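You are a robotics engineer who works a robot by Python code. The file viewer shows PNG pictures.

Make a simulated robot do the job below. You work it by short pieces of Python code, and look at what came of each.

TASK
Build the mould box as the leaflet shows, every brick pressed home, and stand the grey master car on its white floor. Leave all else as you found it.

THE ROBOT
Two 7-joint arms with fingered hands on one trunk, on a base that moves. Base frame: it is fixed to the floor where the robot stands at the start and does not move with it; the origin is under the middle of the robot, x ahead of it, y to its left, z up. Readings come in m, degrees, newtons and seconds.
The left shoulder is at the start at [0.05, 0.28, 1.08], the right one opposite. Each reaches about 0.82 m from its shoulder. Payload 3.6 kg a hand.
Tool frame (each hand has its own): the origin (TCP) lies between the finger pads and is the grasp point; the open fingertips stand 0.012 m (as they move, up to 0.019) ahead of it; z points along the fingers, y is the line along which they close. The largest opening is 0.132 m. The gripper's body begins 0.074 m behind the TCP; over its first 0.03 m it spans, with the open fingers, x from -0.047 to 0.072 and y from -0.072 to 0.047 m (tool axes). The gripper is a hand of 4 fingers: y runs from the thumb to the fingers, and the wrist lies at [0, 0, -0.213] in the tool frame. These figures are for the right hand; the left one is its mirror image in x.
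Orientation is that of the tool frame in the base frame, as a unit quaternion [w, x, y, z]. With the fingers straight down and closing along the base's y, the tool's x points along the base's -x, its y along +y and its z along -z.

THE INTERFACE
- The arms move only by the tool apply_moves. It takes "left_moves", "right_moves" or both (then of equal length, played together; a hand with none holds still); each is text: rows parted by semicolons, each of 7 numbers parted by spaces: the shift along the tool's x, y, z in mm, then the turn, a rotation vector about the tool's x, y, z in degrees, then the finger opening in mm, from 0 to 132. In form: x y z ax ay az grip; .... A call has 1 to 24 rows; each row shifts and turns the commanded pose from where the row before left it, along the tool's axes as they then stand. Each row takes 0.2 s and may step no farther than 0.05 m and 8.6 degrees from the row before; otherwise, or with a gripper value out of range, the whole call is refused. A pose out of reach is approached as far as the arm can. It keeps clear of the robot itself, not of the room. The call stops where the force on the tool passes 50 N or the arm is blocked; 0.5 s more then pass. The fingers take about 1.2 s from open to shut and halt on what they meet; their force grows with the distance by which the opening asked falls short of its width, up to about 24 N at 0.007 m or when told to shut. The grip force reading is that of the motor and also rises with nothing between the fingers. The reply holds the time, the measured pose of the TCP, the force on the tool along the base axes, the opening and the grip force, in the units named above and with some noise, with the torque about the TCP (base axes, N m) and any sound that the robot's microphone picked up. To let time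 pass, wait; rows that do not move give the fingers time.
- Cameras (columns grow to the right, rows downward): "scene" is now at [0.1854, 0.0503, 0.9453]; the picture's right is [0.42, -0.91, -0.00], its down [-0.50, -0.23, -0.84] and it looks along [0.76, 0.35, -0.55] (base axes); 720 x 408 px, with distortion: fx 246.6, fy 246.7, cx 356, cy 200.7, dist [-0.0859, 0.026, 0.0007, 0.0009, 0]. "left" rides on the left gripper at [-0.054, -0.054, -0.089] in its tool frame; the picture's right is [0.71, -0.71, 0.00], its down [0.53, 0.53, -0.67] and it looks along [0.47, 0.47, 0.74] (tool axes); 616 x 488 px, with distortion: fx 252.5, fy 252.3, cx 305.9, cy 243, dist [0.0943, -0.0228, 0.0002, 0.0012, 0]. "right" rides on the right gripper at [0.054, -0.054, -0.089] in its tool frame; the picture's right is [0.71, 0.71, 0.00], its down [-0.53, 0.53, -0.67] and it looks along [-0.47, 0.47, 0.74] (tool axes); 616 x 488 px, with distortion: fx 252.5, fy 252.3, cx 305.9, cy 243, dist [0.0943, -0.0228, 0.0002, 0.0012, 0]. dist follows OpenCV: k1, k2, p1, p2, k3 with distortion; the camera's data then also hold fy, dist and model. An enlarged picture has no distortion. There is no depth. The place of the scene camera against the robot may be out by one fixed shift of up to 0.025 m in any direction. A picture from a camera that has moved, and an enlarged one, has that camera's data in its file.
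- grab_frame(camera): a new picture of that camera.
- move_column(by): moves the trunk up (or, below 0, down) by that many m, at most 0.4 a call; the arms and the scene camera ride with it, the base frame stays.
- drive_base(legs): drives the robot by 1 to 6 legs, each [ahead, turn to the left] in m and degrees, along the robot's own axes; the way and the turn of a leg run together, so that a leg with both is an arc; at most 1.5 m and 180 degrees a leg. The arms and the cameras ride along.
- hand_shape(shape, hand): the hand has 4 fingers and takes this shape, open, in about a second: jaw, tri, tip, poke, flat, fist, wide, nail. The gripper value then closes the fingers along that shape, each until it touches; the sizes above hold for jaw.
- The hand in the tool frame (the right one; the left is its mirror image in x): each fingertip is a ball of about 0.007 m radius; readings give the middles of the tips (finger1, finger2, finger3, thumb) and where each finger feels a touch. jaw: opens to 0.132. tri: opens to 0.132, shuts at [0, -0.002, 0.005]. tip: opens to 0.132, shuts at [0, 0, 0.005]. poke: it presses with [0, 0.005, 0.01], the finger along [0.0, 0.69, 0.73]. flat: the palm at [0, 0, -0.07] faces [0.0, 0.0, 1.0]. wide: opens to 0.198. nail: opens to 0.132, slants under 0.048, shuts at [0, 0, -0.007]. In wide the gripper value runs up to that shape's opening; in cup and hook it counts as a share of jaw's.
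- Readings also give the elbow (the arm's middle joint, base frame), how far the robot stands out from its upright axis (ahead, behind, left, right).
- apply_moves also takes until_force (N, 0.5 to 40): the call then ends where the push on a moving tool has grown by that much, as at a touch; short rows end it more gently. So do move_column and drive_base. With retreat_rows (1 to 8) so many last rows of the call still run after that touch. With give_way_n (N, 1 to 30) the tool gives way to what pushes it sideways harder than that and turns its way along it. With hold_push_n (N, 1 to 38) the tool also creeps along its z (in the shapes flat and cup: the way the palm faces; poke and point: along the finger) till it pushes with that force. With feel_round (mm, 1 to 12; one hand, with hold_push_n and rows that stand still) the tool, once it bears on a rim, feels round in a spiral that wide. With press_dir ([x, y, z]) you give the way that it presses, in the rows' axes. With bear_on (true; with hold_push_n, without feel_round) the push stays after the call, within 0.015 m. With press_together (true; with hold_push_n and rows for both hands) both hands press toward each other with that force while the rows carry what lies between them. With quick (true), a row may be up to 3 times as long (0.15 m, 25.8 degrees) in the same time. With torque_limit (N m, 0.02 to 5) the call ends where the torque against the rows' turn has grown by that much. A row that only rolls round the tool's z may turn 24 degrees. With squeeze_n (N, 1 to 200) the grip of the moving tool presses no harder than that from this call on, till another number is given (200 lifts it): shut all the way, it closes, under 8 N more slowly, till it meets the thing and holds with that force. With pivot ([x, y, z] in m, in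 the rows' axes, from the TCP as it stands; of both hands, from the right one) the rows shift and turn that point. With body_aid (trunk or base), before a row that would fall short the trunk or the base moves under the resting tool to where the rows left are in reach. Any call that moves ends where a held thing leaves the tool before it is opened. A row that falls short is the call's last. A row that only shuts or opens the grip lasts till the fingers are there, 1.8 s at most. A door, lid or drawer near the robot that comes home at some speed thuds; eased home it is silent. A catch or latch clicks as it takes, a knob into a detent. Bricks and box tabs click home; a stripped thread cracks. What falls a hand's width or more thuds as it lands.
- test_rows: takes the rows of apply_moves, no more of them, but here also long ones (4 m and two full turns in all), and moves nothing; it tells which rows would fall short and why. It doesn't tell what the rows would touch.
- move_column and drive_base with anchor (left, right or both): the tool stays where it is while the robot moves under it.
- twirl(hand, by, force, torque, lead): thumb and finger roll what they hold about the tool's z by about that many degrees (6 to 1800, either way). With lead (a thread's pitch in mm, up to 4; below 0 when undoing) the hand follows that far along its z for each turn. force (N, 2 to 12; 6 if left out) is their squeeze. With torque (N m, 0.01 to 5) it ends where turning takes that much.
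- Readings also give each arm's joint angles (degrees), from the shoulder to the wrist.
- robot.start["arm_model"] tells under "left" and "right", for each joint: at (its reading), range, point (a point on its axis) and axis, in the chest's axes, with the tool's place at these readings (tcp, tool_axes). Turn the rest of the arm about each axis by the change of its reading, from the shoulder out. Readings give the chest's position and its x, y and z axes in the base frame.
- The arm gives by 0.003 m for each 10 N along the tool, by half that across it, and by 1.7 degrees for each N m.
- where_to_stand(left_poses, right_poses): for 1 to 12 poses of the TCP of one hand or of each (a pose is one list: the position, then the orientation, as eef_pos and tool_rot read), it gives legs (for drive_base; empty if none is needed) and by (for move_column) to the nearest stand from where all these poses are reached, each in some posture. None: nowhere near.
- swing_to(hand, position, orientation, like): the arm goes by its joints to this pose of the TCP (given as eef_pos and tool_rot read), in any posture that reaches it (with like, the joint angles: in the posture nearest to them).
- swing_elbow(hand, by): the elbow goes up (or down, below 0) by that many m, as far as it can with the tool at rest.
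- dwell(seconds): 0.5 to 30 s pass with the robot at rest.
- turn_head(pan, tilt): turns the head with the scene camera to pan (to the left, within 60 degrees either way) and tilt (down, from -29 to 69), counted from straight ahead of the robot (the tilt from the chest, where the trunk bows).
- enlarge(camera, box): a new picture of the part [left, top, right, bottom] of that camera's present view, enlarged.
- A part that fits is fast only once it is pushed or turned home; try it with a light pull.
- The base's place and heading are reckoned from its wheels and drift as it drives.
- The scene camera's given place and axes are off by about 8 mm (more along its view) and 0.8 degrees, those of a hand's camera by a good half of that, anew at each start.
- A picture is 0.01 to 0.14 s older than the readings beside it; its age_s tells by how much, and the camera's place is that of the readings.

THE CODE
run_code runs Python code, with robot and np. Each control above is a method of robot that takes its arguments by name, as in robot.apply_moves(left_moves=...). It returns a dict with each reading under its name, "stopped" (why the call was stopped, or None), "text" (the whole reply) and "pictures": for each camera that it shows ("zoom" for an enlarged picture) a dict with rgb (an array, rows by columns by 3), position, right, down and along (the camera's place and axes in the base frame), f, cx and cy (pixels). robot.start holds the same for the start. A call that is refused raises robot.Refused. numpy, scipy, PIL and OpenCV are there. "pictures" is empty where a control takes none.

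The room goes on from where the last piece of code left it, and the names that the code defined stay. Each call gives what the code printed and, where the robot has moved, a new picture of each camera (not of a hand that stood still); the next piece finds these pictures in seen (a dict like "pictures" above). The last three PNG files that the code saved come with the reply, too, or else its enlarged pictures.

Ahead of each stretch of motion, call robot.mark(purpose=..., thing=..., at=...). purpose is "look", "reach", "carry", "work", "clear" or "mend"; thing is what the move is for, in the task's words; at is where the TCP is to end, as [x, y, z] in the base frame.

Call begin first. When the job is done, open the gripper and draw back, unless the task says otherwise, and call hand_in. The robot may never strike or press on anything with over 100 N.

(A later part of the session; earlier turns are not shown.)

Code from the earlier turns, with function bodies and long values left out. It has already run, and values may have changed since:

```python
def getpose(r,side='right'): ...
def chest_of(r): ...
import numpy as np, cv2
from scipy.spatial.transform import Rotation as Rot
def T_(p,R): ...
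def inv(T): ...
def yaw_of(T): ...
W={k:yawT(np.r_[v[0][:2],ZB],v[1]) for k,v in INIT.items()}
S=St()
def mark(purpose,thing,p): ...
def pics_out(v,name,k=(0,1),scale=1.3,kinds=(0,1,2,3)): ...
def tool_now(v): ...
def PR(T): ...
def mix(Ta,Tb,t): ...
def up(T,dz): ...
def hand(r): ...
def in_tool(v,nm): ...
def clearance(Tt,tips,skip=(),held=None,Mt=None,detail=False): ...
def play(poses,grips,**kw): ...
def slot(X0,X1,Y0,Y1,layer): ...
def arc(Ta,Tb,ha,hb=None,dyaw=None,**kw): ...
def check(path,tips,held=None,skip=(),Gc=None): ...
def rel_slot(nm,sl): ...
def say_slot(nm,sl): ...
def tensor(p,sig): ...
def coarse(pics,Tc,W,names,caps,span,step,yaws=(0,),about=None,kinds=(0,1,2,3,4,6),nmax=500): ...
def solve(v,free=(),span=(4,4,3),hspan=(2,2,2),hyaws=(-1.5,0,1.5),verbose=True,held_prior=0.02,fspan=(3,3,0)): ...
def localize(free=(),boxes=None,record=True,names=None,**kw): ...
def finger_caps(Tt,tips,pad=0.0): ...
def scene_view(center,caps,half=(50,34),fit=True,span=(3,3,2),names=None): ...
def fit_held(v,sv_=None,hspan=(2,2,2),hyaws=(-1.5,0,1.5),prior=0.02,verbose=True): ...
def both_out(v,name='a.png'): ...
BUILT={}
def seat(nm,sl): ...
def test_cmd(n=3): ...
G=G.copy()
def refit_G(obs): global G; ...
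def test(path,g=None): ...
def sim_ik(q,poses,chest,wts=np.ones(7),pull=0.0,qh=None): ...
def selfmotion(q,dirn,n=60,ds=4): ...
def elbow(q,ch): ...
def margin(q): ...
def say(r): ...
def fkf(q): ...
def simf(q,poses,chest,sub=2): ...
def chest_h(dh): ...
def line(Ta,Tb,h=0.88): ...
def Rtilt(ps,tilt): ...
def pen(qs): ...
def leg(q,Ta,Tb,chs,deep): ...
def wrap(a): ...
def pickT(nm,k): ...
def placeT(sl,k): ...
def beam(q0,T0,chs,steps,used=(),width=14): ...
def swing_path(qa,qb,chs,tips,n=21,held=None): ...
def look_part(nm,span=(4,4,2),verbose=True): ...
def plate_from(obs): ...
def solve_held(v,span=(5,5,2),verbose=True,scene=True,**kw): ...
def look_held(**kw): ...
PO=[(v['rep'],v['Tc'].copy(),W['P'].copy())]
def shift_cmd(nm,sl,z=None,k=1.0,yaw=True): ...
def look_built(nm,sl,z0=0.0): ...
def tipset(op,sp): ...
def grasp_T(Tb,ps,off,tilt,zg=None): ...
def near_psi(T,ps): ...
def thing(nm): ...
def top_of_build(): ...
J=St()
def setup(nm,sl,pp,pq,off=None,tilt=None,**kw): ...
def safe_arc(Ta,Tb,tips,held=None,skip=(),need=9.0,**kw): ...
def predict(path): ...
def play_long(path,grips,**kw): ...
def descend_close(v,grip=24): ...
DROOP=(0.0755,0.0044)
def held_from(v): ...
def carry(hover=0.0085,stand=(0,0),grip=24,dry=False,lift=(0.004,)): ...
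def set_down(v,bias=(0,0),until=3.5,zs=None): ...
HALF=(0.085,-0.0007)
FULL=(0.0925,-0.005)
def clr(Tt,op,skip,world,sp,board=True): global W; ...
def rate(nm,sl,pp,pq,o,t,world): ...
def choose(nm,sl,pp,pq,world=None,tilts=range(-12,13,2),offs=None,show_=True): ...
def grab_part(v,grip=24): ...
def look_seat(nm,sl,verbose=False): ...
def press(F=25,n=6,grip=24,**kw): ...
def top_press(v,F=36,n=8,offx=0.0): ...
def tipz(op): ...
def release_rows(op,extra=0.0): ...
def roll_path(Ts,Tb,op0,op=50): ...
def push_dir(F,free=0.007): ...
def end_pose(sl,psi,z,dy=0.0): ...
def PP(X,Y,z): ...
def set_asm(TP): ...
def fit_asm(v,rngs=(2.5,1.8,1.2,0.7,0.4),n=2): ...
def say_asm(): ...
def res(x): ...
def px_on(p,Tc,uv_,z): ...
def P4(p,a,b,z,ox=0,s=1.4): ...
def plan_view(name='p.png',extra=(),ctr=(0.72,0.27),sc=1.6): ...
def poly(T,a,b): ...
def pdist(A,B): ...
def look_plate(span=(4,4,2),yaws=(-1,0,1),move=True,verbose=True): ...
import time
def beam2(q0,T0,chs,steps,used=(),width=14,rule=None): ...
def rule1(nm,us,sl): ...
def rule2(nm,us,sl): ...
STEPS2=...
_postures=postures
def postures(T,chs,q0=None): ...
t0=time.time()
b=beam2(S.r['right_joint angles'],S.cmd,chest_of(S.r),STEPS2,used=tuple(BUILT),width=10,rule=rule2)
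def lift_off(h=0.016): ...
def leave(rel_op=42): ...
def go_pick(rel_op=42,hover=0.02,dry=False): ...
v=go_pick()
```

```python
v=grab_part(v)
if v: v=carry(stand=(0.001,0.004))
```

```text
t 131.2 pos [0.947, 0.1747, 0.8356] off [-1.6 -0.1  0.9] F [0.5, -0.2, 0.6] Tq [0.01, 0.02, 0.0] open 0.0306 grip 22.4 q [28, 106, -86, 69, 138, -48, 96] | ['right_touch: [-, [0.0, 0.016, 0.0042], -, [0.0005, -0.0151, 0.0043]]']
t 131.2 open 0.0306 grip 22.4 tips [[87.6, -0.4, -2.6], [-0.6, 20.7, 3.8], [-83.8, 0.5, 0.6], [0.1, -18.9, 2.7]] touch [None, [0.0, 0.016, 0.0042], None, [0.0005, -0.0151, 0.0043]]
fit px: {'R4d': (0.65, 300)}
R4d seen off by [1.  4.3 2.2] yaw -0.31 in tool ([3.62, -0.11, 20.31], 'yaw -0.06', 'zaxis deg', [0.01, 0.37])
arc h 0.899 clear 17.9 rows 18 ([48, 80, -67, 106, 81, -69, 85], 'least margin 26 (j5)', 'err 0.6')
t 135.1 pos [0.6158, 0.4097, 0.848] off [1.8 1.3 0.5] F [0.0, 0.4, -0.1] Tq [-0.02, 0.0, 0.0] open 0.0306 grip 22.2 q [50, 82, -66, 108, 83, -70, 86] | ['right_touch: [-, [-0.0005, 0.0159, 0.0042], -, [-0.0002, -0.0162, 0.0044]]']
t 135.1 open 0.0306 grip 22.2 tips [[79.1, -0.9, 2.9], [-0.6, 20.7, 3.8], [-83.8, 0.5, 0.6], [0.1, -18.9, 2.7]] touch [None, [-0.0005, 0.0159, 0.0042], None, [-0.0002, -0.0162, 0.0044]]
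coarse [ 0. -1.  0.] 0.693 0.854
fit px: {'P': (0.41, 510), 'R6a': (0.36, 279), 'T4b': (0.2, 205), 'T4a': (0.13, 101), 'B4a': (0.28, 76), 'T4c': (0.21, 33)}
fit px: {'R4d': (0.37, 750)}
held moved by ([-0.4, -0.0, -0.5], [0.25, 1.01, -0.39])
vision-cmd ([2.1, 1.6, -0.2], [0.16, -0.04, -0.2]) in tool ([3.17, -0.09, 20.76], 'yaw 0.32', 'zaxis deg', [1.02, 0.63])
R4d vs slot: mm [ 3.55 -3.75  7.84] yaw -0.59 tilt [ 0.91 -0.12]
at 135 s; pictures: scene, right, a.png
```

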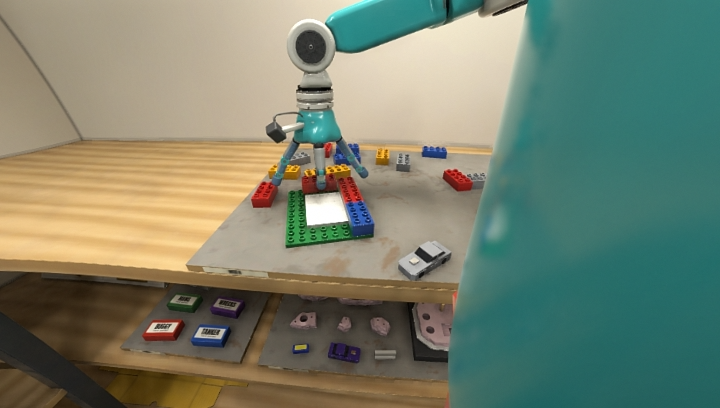

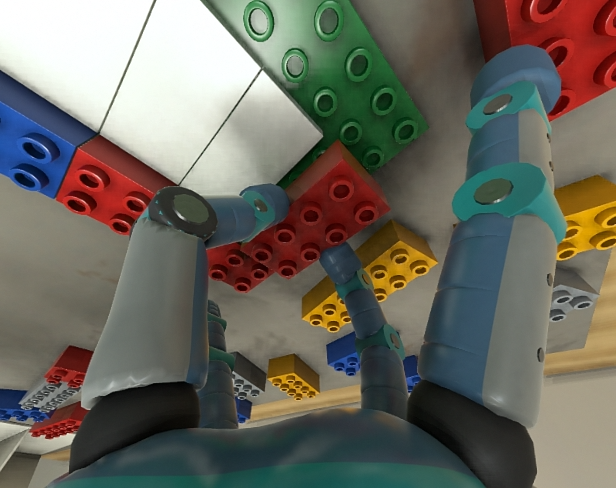

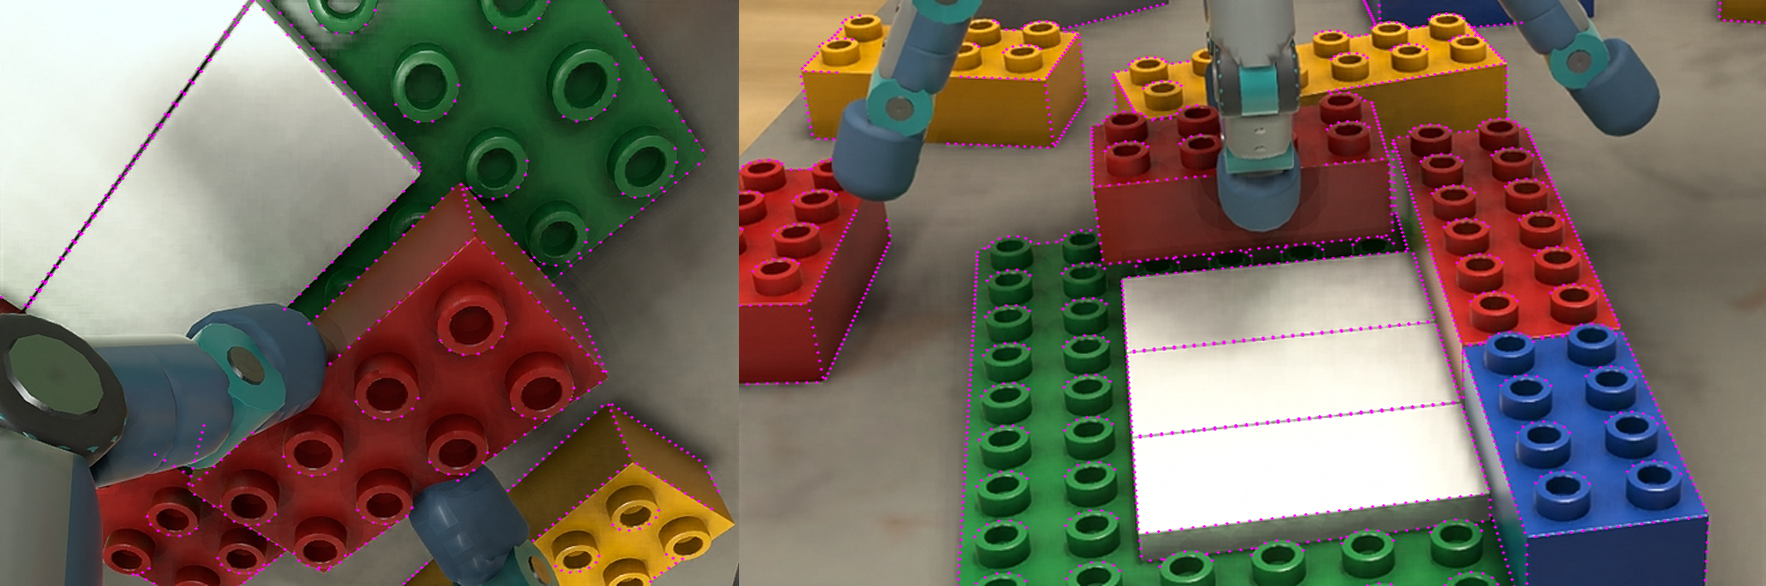

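```python
v=set_down(v); both_out(v)
```

```text
t 136.7 pos [0.6127, 0.4035, 0.8449] off [-0.8  0.5  5.3] F [1.1, 0.5, 2.1] Tq [0.04, -0.02, -0.02] open 0.0307 grip 23.4 q [50, 83, -67, 109, 82, -68, 86] | ['right_touch: [-, [-0.0009, 0.0159, 0.0045], -, [-0.0005, -0.0145, 0.0038]]', "stopped in row 6 (right hand): the force on the tool changed by as much as was asked; the commanded pose now lies on the row's line, as far along as the tool got"]
R4d vs slot: mm [0.51 1.51 6.3 ] yaw -0.05 tilt [ 0.09 -0.76]
([3.12, -0.14, 20.35], 'yaw 0.28', 'zaxis deg', [1.21, 1.44])
at 137 s; pictures: scene, right, a.png
```

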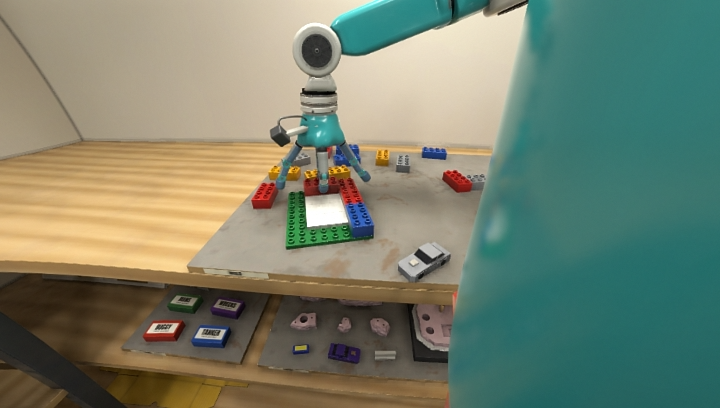

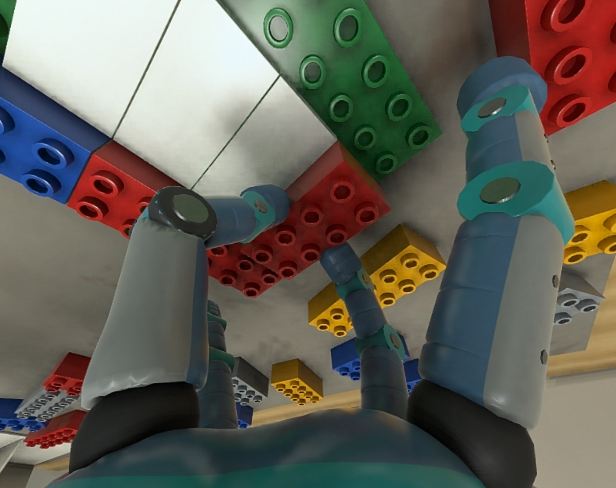

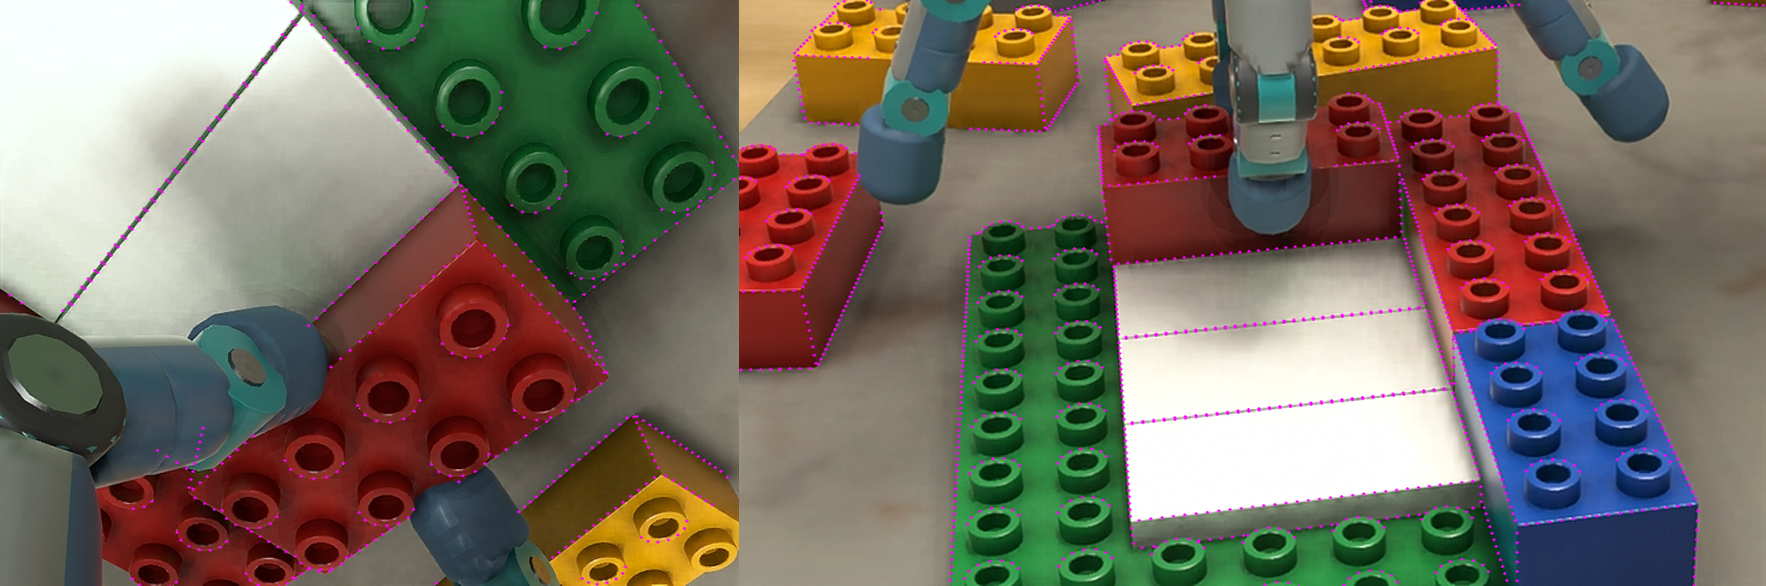

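```python
def nudge(v,F=3,gain=1.0,bias=(0,0),n=3,rot=True):
    D=rel_slot(J.nm,J.sl); Tq=W['P']@J.sl; d=G[:3,:3]@Tq[:3,:3]@np.r_[-D[:2,3]*gain+np.array(bias)*1e-3,0]
    T=S.cmd.copy(); T[:3,3]+=d
    if rot and abs(yaw_of(D))>0.25: T[:3,:3]=Rot.from_euler('z',-yaw_of(D),degrees=True).as_matrix()@T[:3,:3]
    pd=[round(float(x),4) for x in S.cmd[:3,:3].T@np.array([0,0,-1.])]
    r=play([PR(mix(S.cmd,T,0.6))]+[PR(T)]*n,S.grip,hold_push_n=F,press_dir=pd)
    v=look_held(span=(2,2,3),hspan=(.6,.6,.6),hyaws=(0,),verbose=False); say_slot(J.nm,J.sl); print(in_tool(v,J.nm)); return v
v=nudge(v); both_out(v)
```

```text
t 137.7 pos [0.6149, 0.4033, 0.8455] off [-0.1 -0.2  0.6] F [0.1, -0.5, 2.1] Tq [-0.02, 0.09, -0.02] open 0.0307 grip 23.4 q [49, 83, -67, 109, 82, -68, 86] | ['right_mean force: [-0.78, 0.28, 3.39]', 'right_touch: [-, [0.0008, 0.0157, 0.0038], -, [-0.0001, -0.0148, 0.0039]]']
R4d vs slot: mm [-0.23  0.9   6.14] yaw -0.26 tilt [ 0.03 -1.27]
([3.22, -0.29, 20.23], 'yaw 0.45', 'zaxis deg', [1.15, 1.89])
at 138 s; pictures: scene, a.png
```

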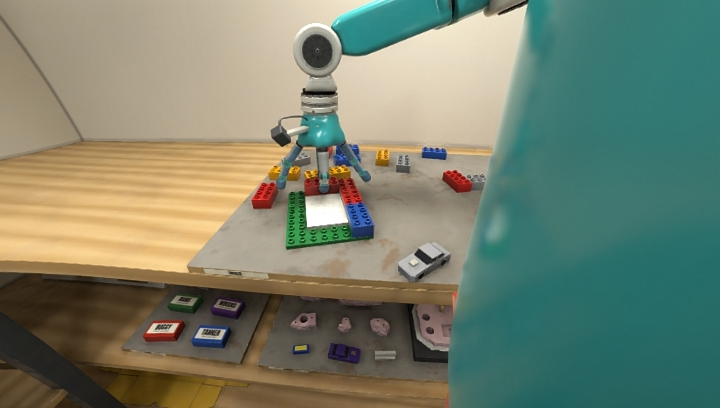

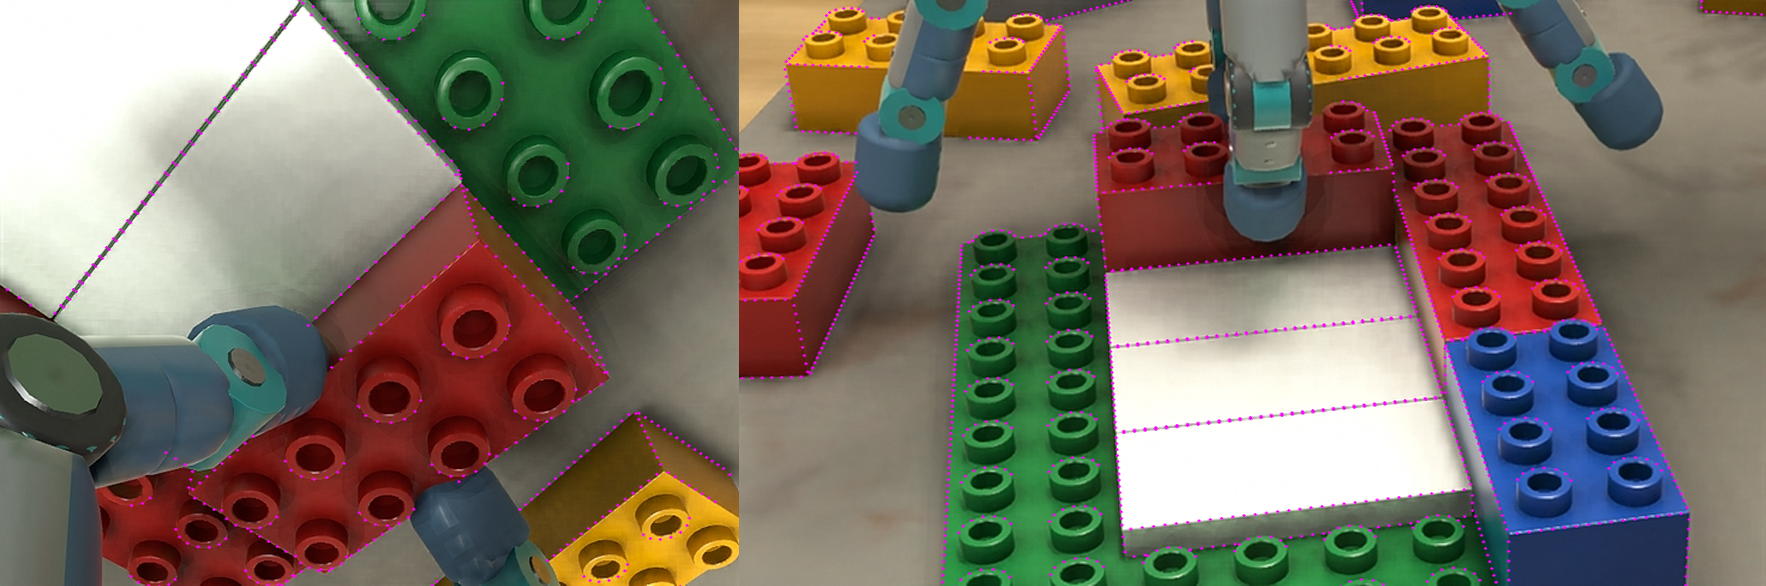

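```python
def hop(v,bias=(0,0),gain=1.0,lift=0.0007,until=3.0):
    """take the load off, shift by the seen error and come down again"""
    D=rel_slot(J.nm,J.sl); Tq=W['P']@J.sl; d=G[:3,:3]@Tq[:3,:3]@np.r_[-D[:2,3]*gain+np.array(bias)*1e-3,0]
    T=S.cmd.copy(); T[2,3]=S.r['right_eef_pos'][2]+lift; T1=T.copy(); T[:3,3]+=d
    if abs(yaw_of(D))>0.2: T[:3,:3]=Rot.from_euler('z',-yaw_of(D),degrees=True).as_matrix()@T[:3,:3]
    z0=D[2,3]+lift; zs=[z for z in (0.0055,0.004,0.0027,0.0014,0.0) if z<z0-0.0008]
    r=play([PR(mix(T1,T,0.3)),PR(T)]+[PR(up(T,z-z0)) for z in zs],S.grip,until_force=until+abs(S.r['right_wrist_force'][2])*0.5)
    v=look_held(span=(2,2,3),hspan=(.6,.6,.6),hyaws=(0,),verbose=False); say_slot(J.nm,J.sl); print(in_tool(v,J.nm)); return v
plate_from(PO[-1:]); v=look_held(span=(2,2,2),hspan=(.6,.6,.6),hyaws=(0,),verbose=False); say_slot(J.nm,J.sl)
v=hop(v,bias=(0.2,-0.2)); both_out(v)
```

```text
R4d vs slot: mm [-0.23  0.91  6.14] yaw -0.25 tilt [ 0.03 -1.3 ]
t 139.4 pos [0.6148, 0.405, 0.8436] off [-0.8  0.5  4.2] F [-0.7, -1.0, 2.3] Tq [-0.03, 0.01, 0.01] open 0.0307 grip 23.2 q [49, 83, -67, 108, 82, -68, 85] | ['right_touch: [-, [-0.0006, 0.0161, 0.0042], -, [0.0, -0.0147, 0.0044]]', "stopped in row 6 (right hand): the force on the tool changed by as much as was asked; the commanded pose now lies on the row's line, as far along as the tool got"]
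R4d vs slot: mm [ 0.22 -1.33  4.22] yaw 0.44 tilt [ 0.03 -0.6 ]
([3.19, -0.21, 20.19], 'yaw 0.26', 'zaxis deg', [0.99, 1.25])
at 139 s; pictures: scene, a.png
```

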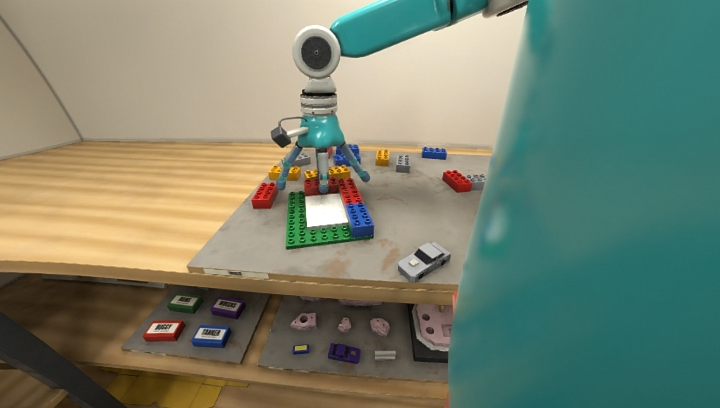

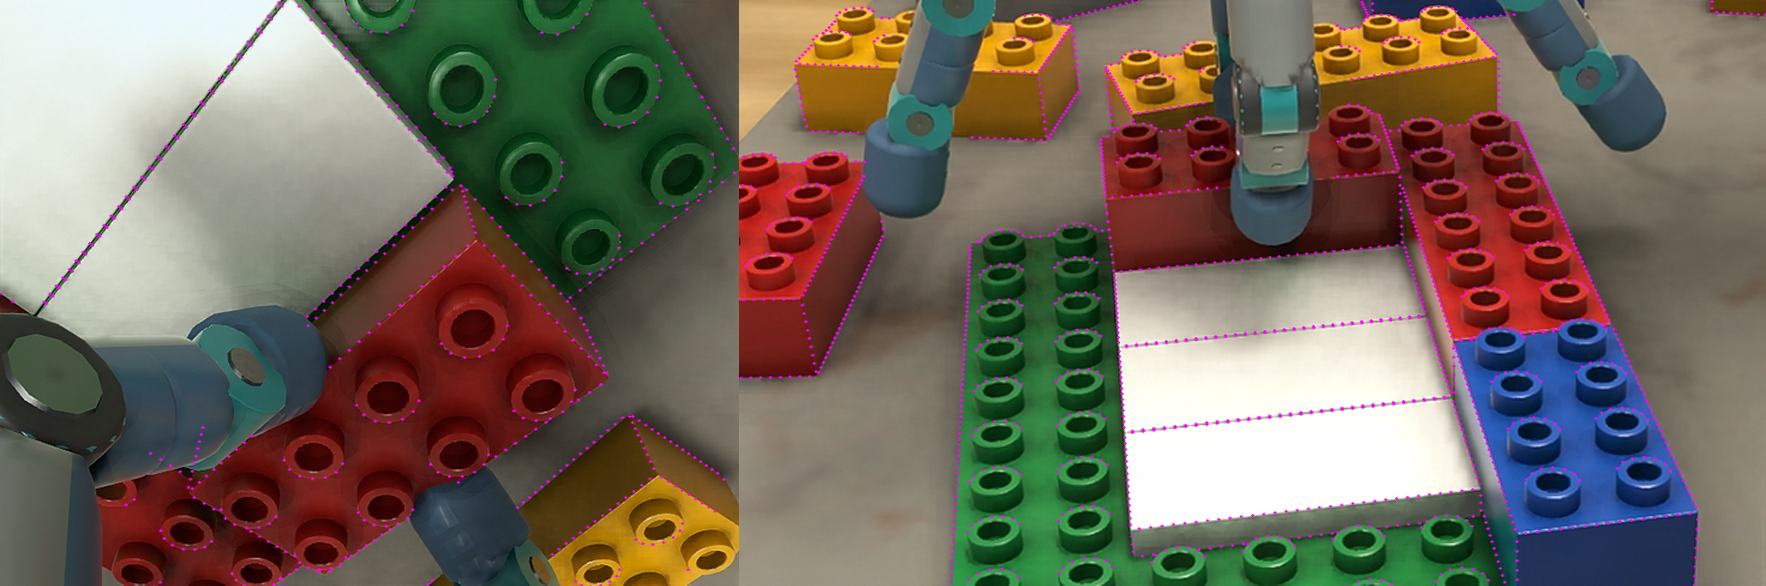

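```python
v=nudge(v,F=2.5,gain=1.3); both_out(v)
```

```text
t 140.6 pos [0.614, 0.4035, 0.8431] off [-0.4  0.3 -0.5] F [0.2, -0.8, 3.3] Tq [0.01, -0.04, -0.02] open 0.0308 grip 23.6 q [49, 83, -67, 109, 82, -68, 86] | ['right_mean force: [0.61, 0.29, 1.46]', 'right_touch: [-, [0.0001, 0.0155, 0.0039], -, [-0.0006, -0.0154, 0.0044]]']
R4d vs slot: mm [-0.03  0.16  3.54] yaw -0.05 tilt [-0.13 -0.5 ]
([3.27, -0.12, 20.06], 'yaw 0.22', 'zaxis deg', [0.88, 1.16])
at 141 s; pictures: scene, a.png
```

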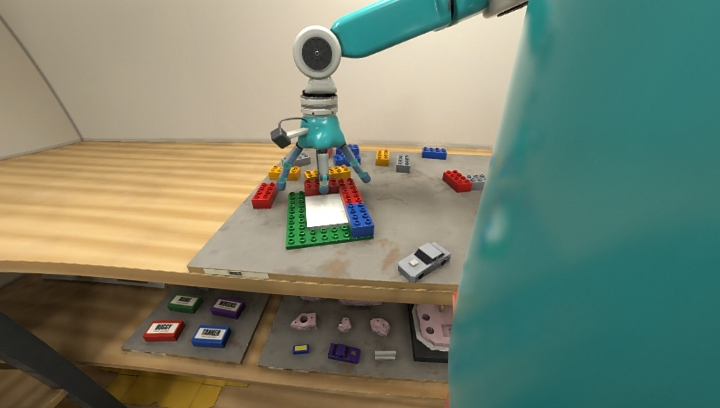

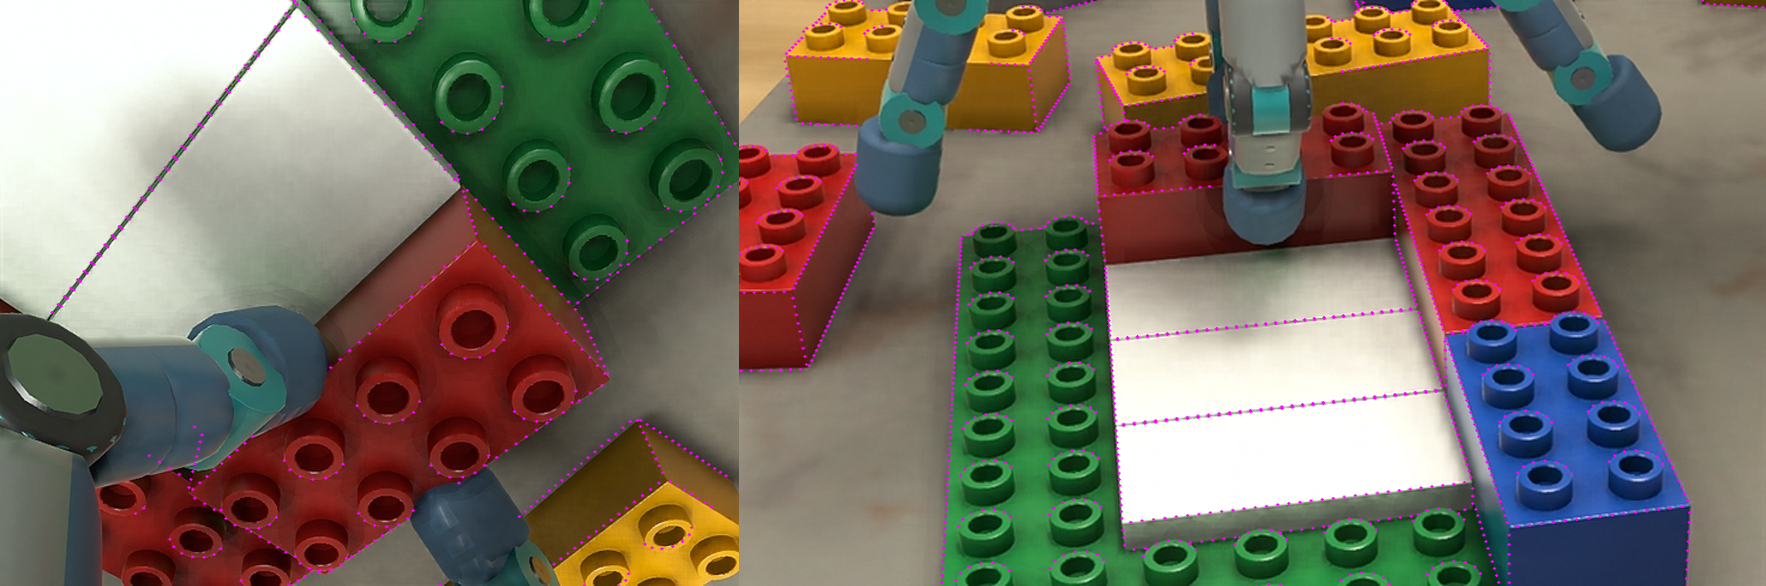

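```python
DRIFT=np.array([-0.077,0.145,0])*0.7e-3
def press(F=25,n=6,grip=24,**kw):
    r=play([PR(S.cmd)]*n,grip,hold_push_n=F,press_dir=push_dir(F),**kw); hand(r); J.click='click' in r['text']
    return look_seat(J.nm,J.sl)
v=press(25); both_out(v)
```

```text
t 142.0 pos [0.6136, 0.4042, 0.836] off [-0.8  1.  -7.1] F [0.3, -0.5, 25.0] Tq [-0.04, 0.05, -0.01] open 0.0326 grip 24.0 q [48, 82, -67, 108, 81, -67, 86] | ['right_mean force: [0.28, -0.58, 16.71]', 'right_touch: [-, [0.0002, 0.0165, 0.0031], -, [-0.0004, -0.0159, 0.0032]]', 'heard: click']
t 142.0 open 0.0326 grip 24.0 tips [[74.8, 0.1, 4.4], [0.1, 18.8, 2.9], [-83.8, 0.5, 0.6], [0.1, -19.3, 2.9]] touch [None, [0.0002, 0.0165, 0.0031], None, [-0.0004, -0.0159, 0.0032]]
R4d vs slot: mm [-0.01  0.06  0.04] yaw -0.01 tilt [-0.02 -0.14]
at 142 s; pictures: scene, right, a.png
```

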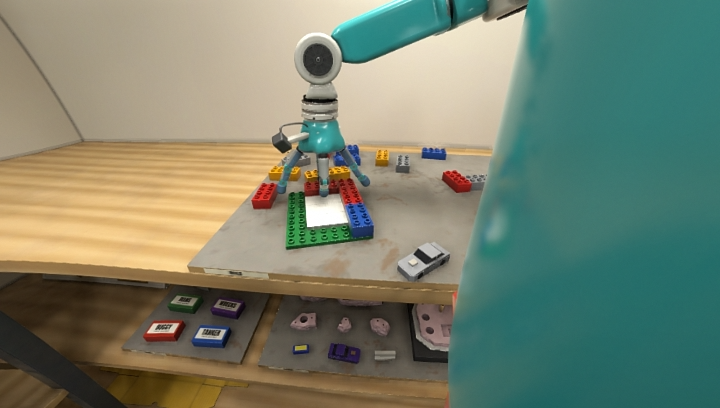

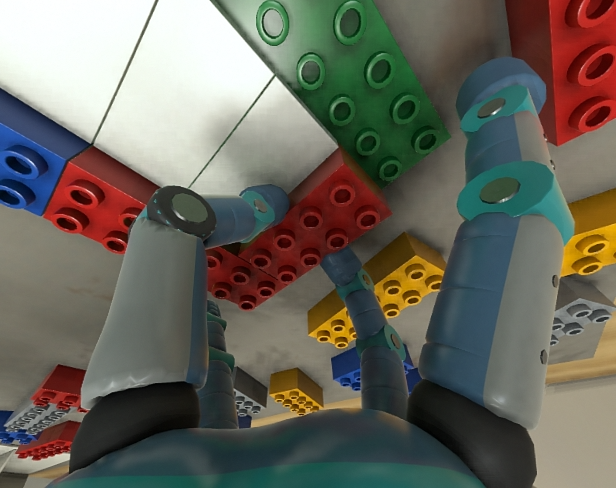

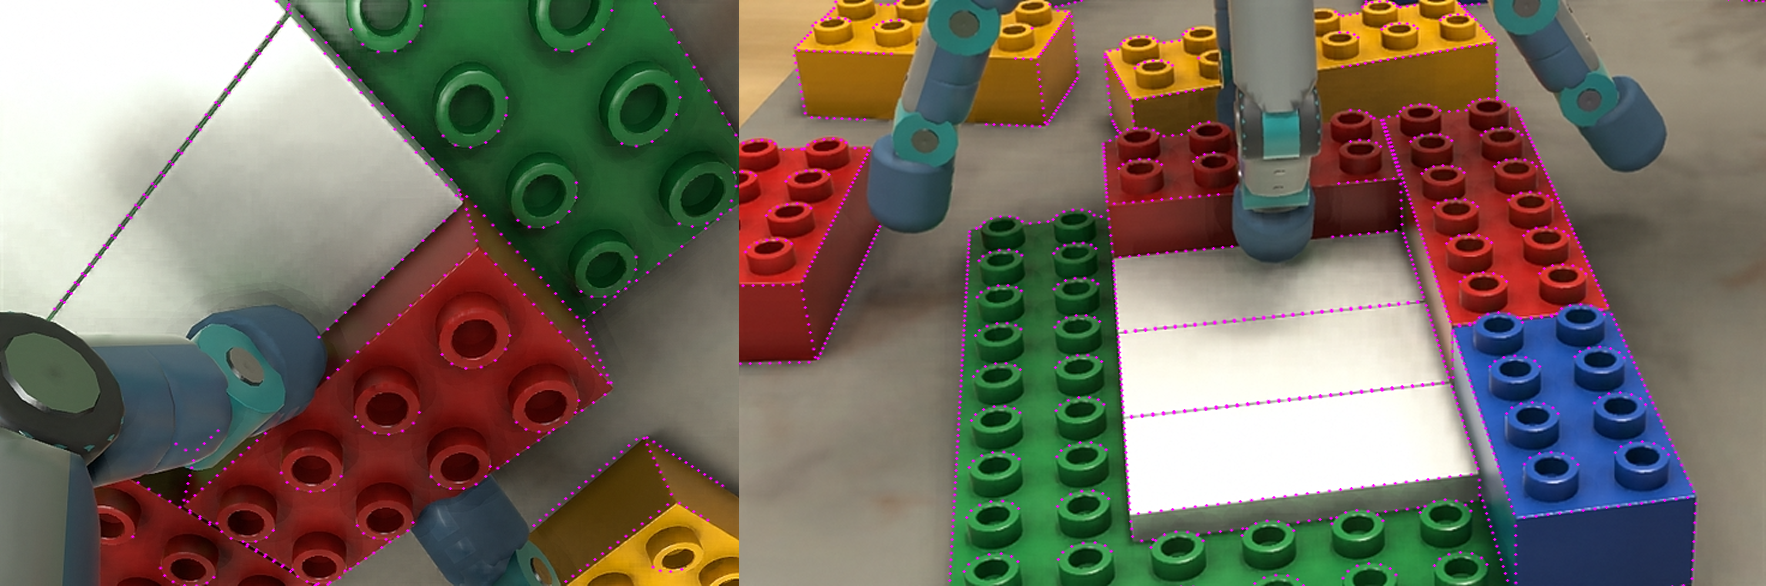

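```python
seat(J.nm,J.sl); plate_from(PO[-2:]); say_asm()
P,R=getpose(S.r); Tn=inv(G)@T_(P,R); print([clearance(up(Tn,z),tipset(40,sp),skip=['R4d','T4b','P'],detail=True) for z,sp in ((0,DROOP),(0.001,HALF),(0.002,FULL))])
setup('B4c',(8,10,2,6,0),41,39); print(J.pp,J.pq)
for o in (-4,0,4): print(o,rate(J.nm,J.slt,J.pp,J.pq,o,J.tilt,W))
go_pick(dry=True)
```

```text
plate [579.3 375.1 816. ] yaw 37.9 slopes [0. 0.] corners [(0, 0, 0.0), (0, 8, 0.0), (10, 0, 0.0), (10, 8, 0.0)]
[[(4.8, 'R6a', 2), (9.9, 'T4a', 3), (11.0, 'R4a', 0)], [(4.8, 'R4a', 0), (10.7, 'T4a', 3), (12.9, 'R6a', 2)], [(3.6, 'R4a', 0), (11.4, 'T4a', 3), (14.1, 'Y6', 1)]]
B4c (8, 10, 2, 6, 0) 40 398 off 0 tilt -6 score 14.0 {'pick': (3.4, 'Y4b', 2), 'down': (6.3, 'T4c', 1), 'home': (0.9, 'T4c', 1), 'off': (2.9, 'T4c', 1)}
39.899864588890516 397.8753040936552
-4 (13.74, {'pick': (3.1, 'Y4b', 2), 'down': (6.3, 'T4c', 1), 'home': (0.9, 'T4c', 1), 'off': (2.9, 'T4c', 1)})
0 (14.02, {'pick': (3.4, 'Y4b', 2), 'down': (6.3, 'T4c', 1), 'home': (0.9, 'T4c', 1), 'off': (2.9, 'T4c', 1)})
4 (13.74, {'pick': (3.5, 'Y4b', 2), 'down': (4.6, 'B4a', 2), 'home': (0.9, 'T4c', 1), 'off': (2.2, 'B4a', 2)})
arc h 0.875 clear 9.7 rows 7 ([52, 75, -68, 67, 90, -75, 48], 'least margin 35 (j4)', 'err 0.8')
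at 142 s; pictures: scene
```

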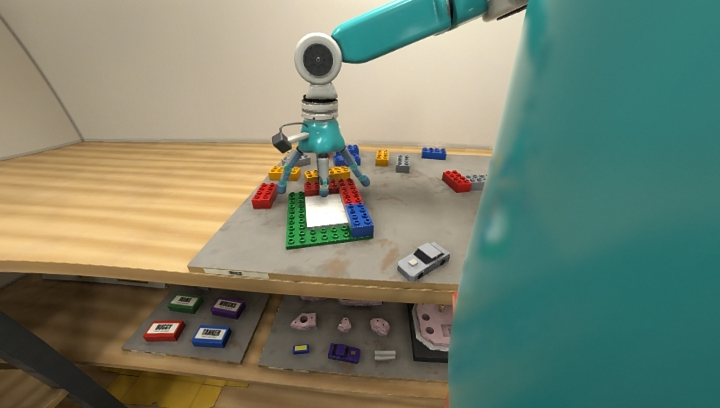

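```python
def to_cmd(v,Tt_board,keep=0.4):
    """commanded pose that brings the tool from where vision sees it to Tt_board; only part of the present tracking error is taken to last"""
    T=S.cmd@inv(tool_now(v))@Tt_board
    if np.linalg.norm(S.r['right_wrist_force'])<2.5:
        e=np.array(S.r['right_eef_pos'])-S.cmd[:3,3]; T[:3,3]+=(1-keep)*np.clip(e,-0.003,0.003)
    return T
for t in (0,-2,-4): print(t,rate(J.nm,J.slt,J.pp,J.pq,-2,t,W))
J.off=-0.001; J.tilt=-5
v=go_pick()
if v: v=grab_part(v)
if v: v=carry(stand=(-0.001,0.004))
```

```text
0 (-4.240000000000001, {'pick': (-4.2, 'Y4b', 2), 'down': (6.3, 'T4c', 1), 'home': (0.9, 'T4c', 1), 'off': (2.9, 'T4c', 1)})
-2 (1.5999999999999994, {'pick': (-2.2, 'Y4b', 2), 'down': (6.3, 'T4c', 1), 'home': (0.9, 'T4c', 1), 'off': (2.9, 'T4c', 1)})
-4 (9.54, {'pick': (0.5, 'Y4b', 2), 'down': (6.3, 'T4c', 1), 'home': (0.9, 'T4c', 1), 'off': (2.9, 'T4c', 1)})
arc h 0.875 clear 9.8 rows 7 ([51, 76, -67, 68, 91, -74, 47], 'least margin 35 (j4)', 'err 0.8')
t 144.6 pos [0.7848, 0.443, 0.8553] off [ 2.1 -1.4  0.6] F [0.3, -0.2, 0.0] Tq [-0.02, 0.01, 0.02] open 0.0439 grip 0.1 q [51, 79, -64, 71, 91, -76, 48] | []
fit px: {'B4c': (0.33, 317)}
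B4c seen off by [ 0.   2.7 -0. ] yaw -0.19 in tool ([8.41, -0.15, 42.47], 'yaw -179.87', 'zaxis deg', [-4.77, 0.08])
t 146.9 pos [0.7822, 0.4448, 0.8347] off [ 1.1 -1.9  0.2] F [0.9, -0.6, 0.7] Tq [0.0, -0.01, 0.03] open 0.0312 grip 24.2 q [50, 76, -65, 68, 89, -75, 48] | ['right_touch: [-, [0.0, 0.0163, 0.0041], -, [0.0002, -0.0167, 0.0031]]']
t 146.9 open 0.0312 grip 24.2 tips [[90.3, -0.2, -4.5], [-0.1, 19.2, 4.4], [-86.1, -0.8, -0.5], [0.4, -18.6, 4.2]] touch [None, [0.0, 0.0163, 0.0041], None, [0.0002, -0.0167, 0.0031]]
fit px: {'B4c': (0.43, 298)}
B4c seen off by [-1.1  2.2  2.5] yaw 0.01 in tool ([3.0, -0.11, 19.78], 'yaw -179.81', 'zaxis deg', [-5.26, -0.13])
arc h 0.891 clear 11.0 rows 13 ([48, 74, -69, 127, 71, -79, 112], 'least margin 14 (j4)', 'err 0.9')
t 149.7 pos [0.5115, 0.3288, 0.8479] off [0.4 0.5 0.8] F [0.0, 0.0, 0.7] Tq [0.03, -0.02, 0.01] open 0.0312 grip 24.0 q [51, 76, -70, 129, 75, -80, 112] | ['right_touch: [-, [-0.0003, 0.0161, 0.0037], -, [-0.0002, -0.0157, 0.0041]]']
t 149.7 open 0.0312 grip 24.0 tips [[75.5, -0.4, 3.2], [-0.1, 19.2, 4.4], [-81.5, 0.0, 2.3], [0.4, -18.6, 4.2]] touch [None, [-0.0003, 0.0161, 0.0037], None, [-0.0002, -0.0157, 0.0041]]
coarse [0. 1. 0.] 0.72 0.799
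fit px: {'B4a': (0.23, 328), 'P': (0.31, 689), 'T4b': (0.24, 33), 'T4c': (0.19, 105), 'T4a': (0.14, 134), 'R6a': (0.33, 195)}
fit px: {'B4c': (0.37, 724)}
held moved by ([-0.1, -0.1, 0.1], [-0.23, -0.17, 0.05])
vision-cmd ([0.5, 0.1, 0.2], [-0.01, 0.13, -0.05]) in tool ([3.11, -0.25, 19.71], 'yaw -179.86', 'zaxis deg', [-5.09, 0.1])
B4c vs slot: mm [3.86 0.69 8.8 ] yaw 0.00 tilt [ 0.09 -0.34]
at 150 s; pictures: scene, right, a.png
```

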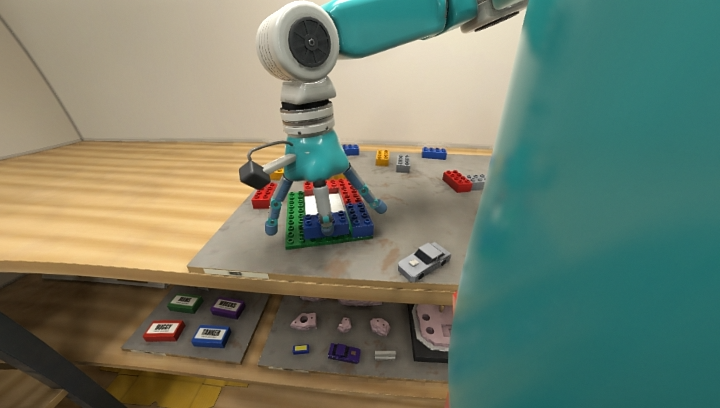

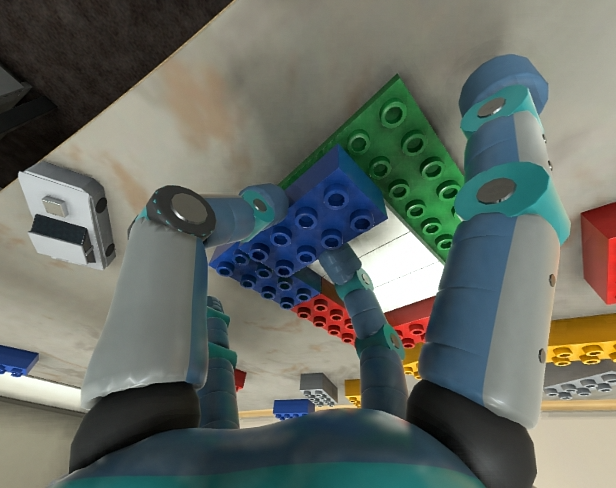

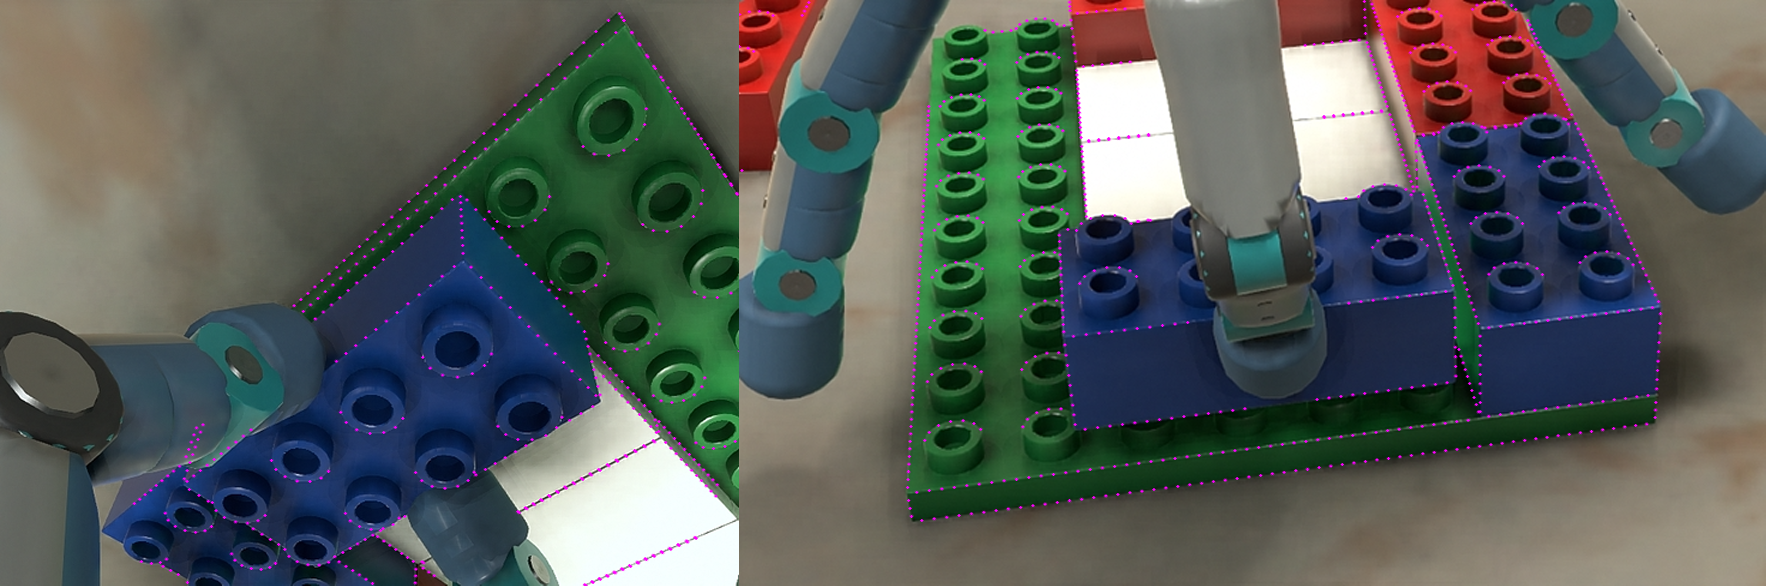

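```python
v=set_down(v,bias=(-0.5,0.1)); both_out(v)
```

```text
t 151.7 pos [0.5139, 0.3266, 0.8419] off [0.1 0.9 3.1] F [-0.6, 0.0, 3.6] Tq [0.02, 0.02, -0.01] open 0.0316 grip 24.0 q [50, 76, -70, 130, 74, -79, 113] | ['right_touch: [-, [-0.0002, 0.016, 0.004], -, [0.0002, -0.0165, 0.0037]]', "stopped in row 7 (right hand): the force on the tool changed by as much as was asked; the commanded pose now lies on the row's line, as far along as the tool got"]
B4c vs slot: mm [-0.14  0.    3.32] yaw 0.01 tilt [0.06 0.22]
([3.13, -0.18, 19.52], 'yaw -179.57', 'zaxis deg', [-5.16, -0.02])
at 152 s; pictures: scene, right, a.png
```

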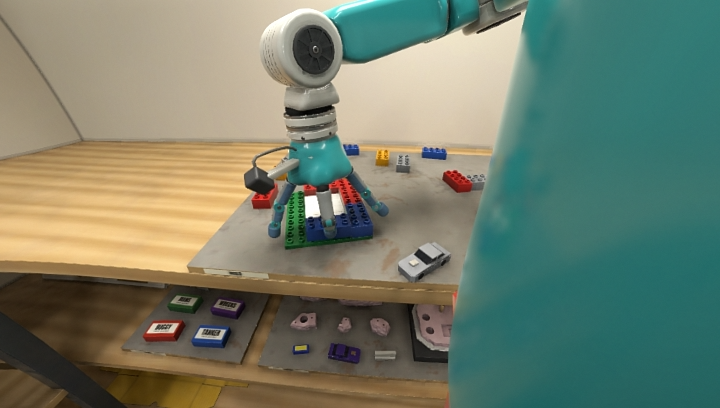

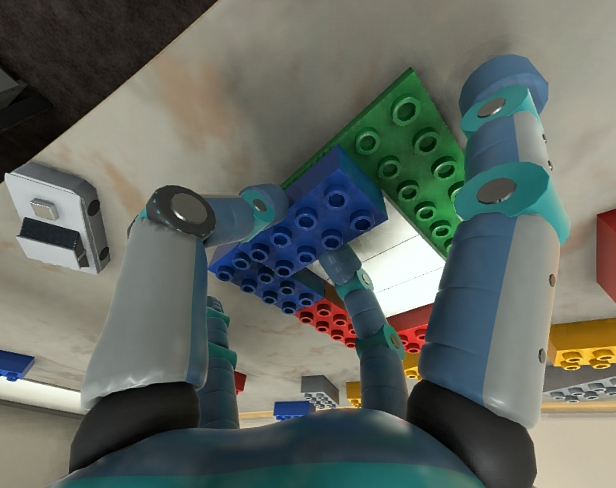

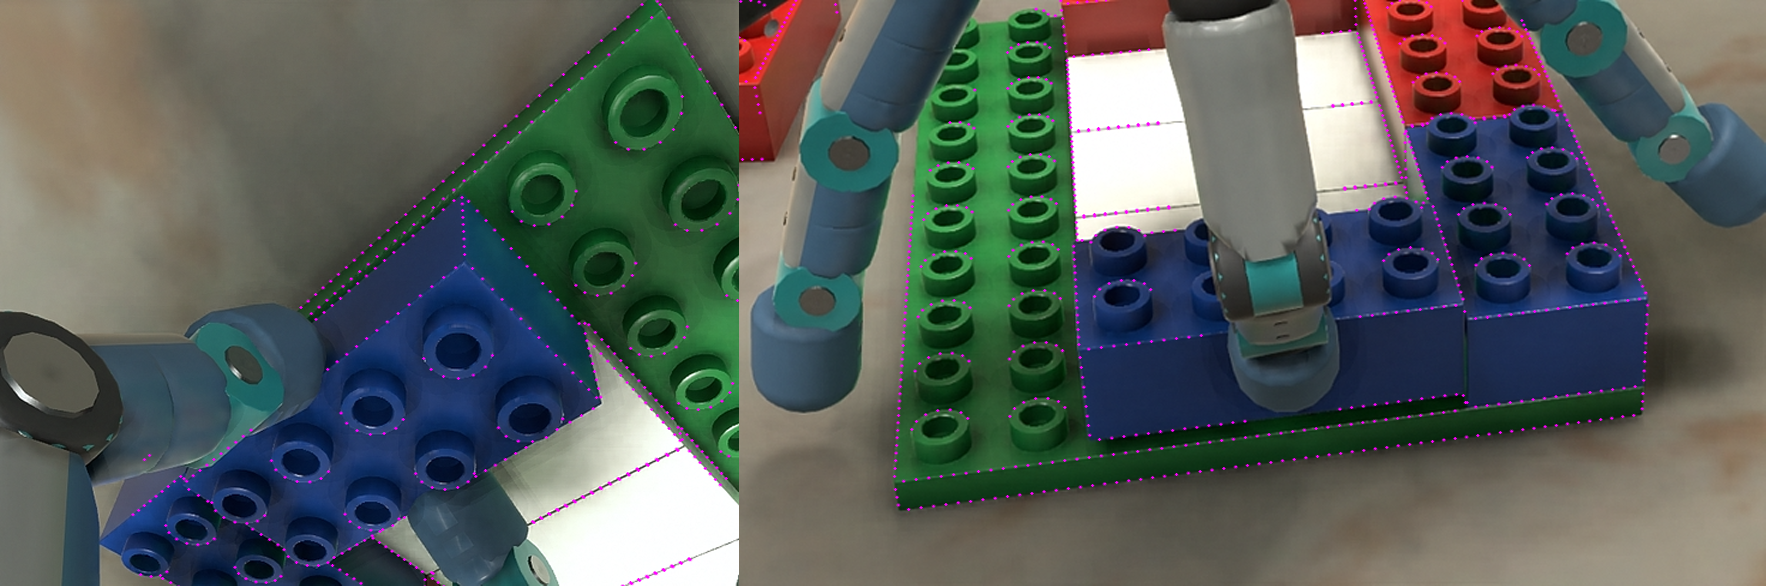

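```python
v=press(25); both_out(v)
if J.click:
    seat(J.nm,J.sl); plate_from(PO[-2:]); say_asm()
    setup('R4a',(0,4,0,2,0),120,129); print(J.pp,J.pq)
    for o in (-16,-12,-10,-8,8,10,12,16): print(o,rate(J.nm,J.slt,J.pp,J.pq,o,J.tilt,W))
    go_pick(dry=True)
```

```text
t 153.1 pos [0.5138, 0.3255, 0.8361] off [-0.  -0.2 -5.8] F [-0.7, 1.7, 21.9] Tq [-0.03, 0.03, 0.0] open 0.0331 grip 24.2 q [50, 76, -70, 129, 72, -79, 113] | ['right_mean force: [-0.26, 1.13, 16.58]', 'right_touch: [-, [0.0, 0.0158, 0.0035], -, [0.0007, -0.0161, 0.0036]]']
t 153.1 open 0.0331 grip 24.2 tips [[75.5, -0.4, 3.2], [0.1, 19.7, 3.4], [-81.5, 0.0, 2.3], [-0.2, -19.9, 2.2]] touch [None, [0.0, 0.0158, 0.0035], None, [0.0007, -0.0161, 0.0036]]
B4c vs slot: mm [0.01 0.2  0.37] yaw -0.09 tilt [0.06 0.63]
at 153 s; pictures: scene, right, a.png
```

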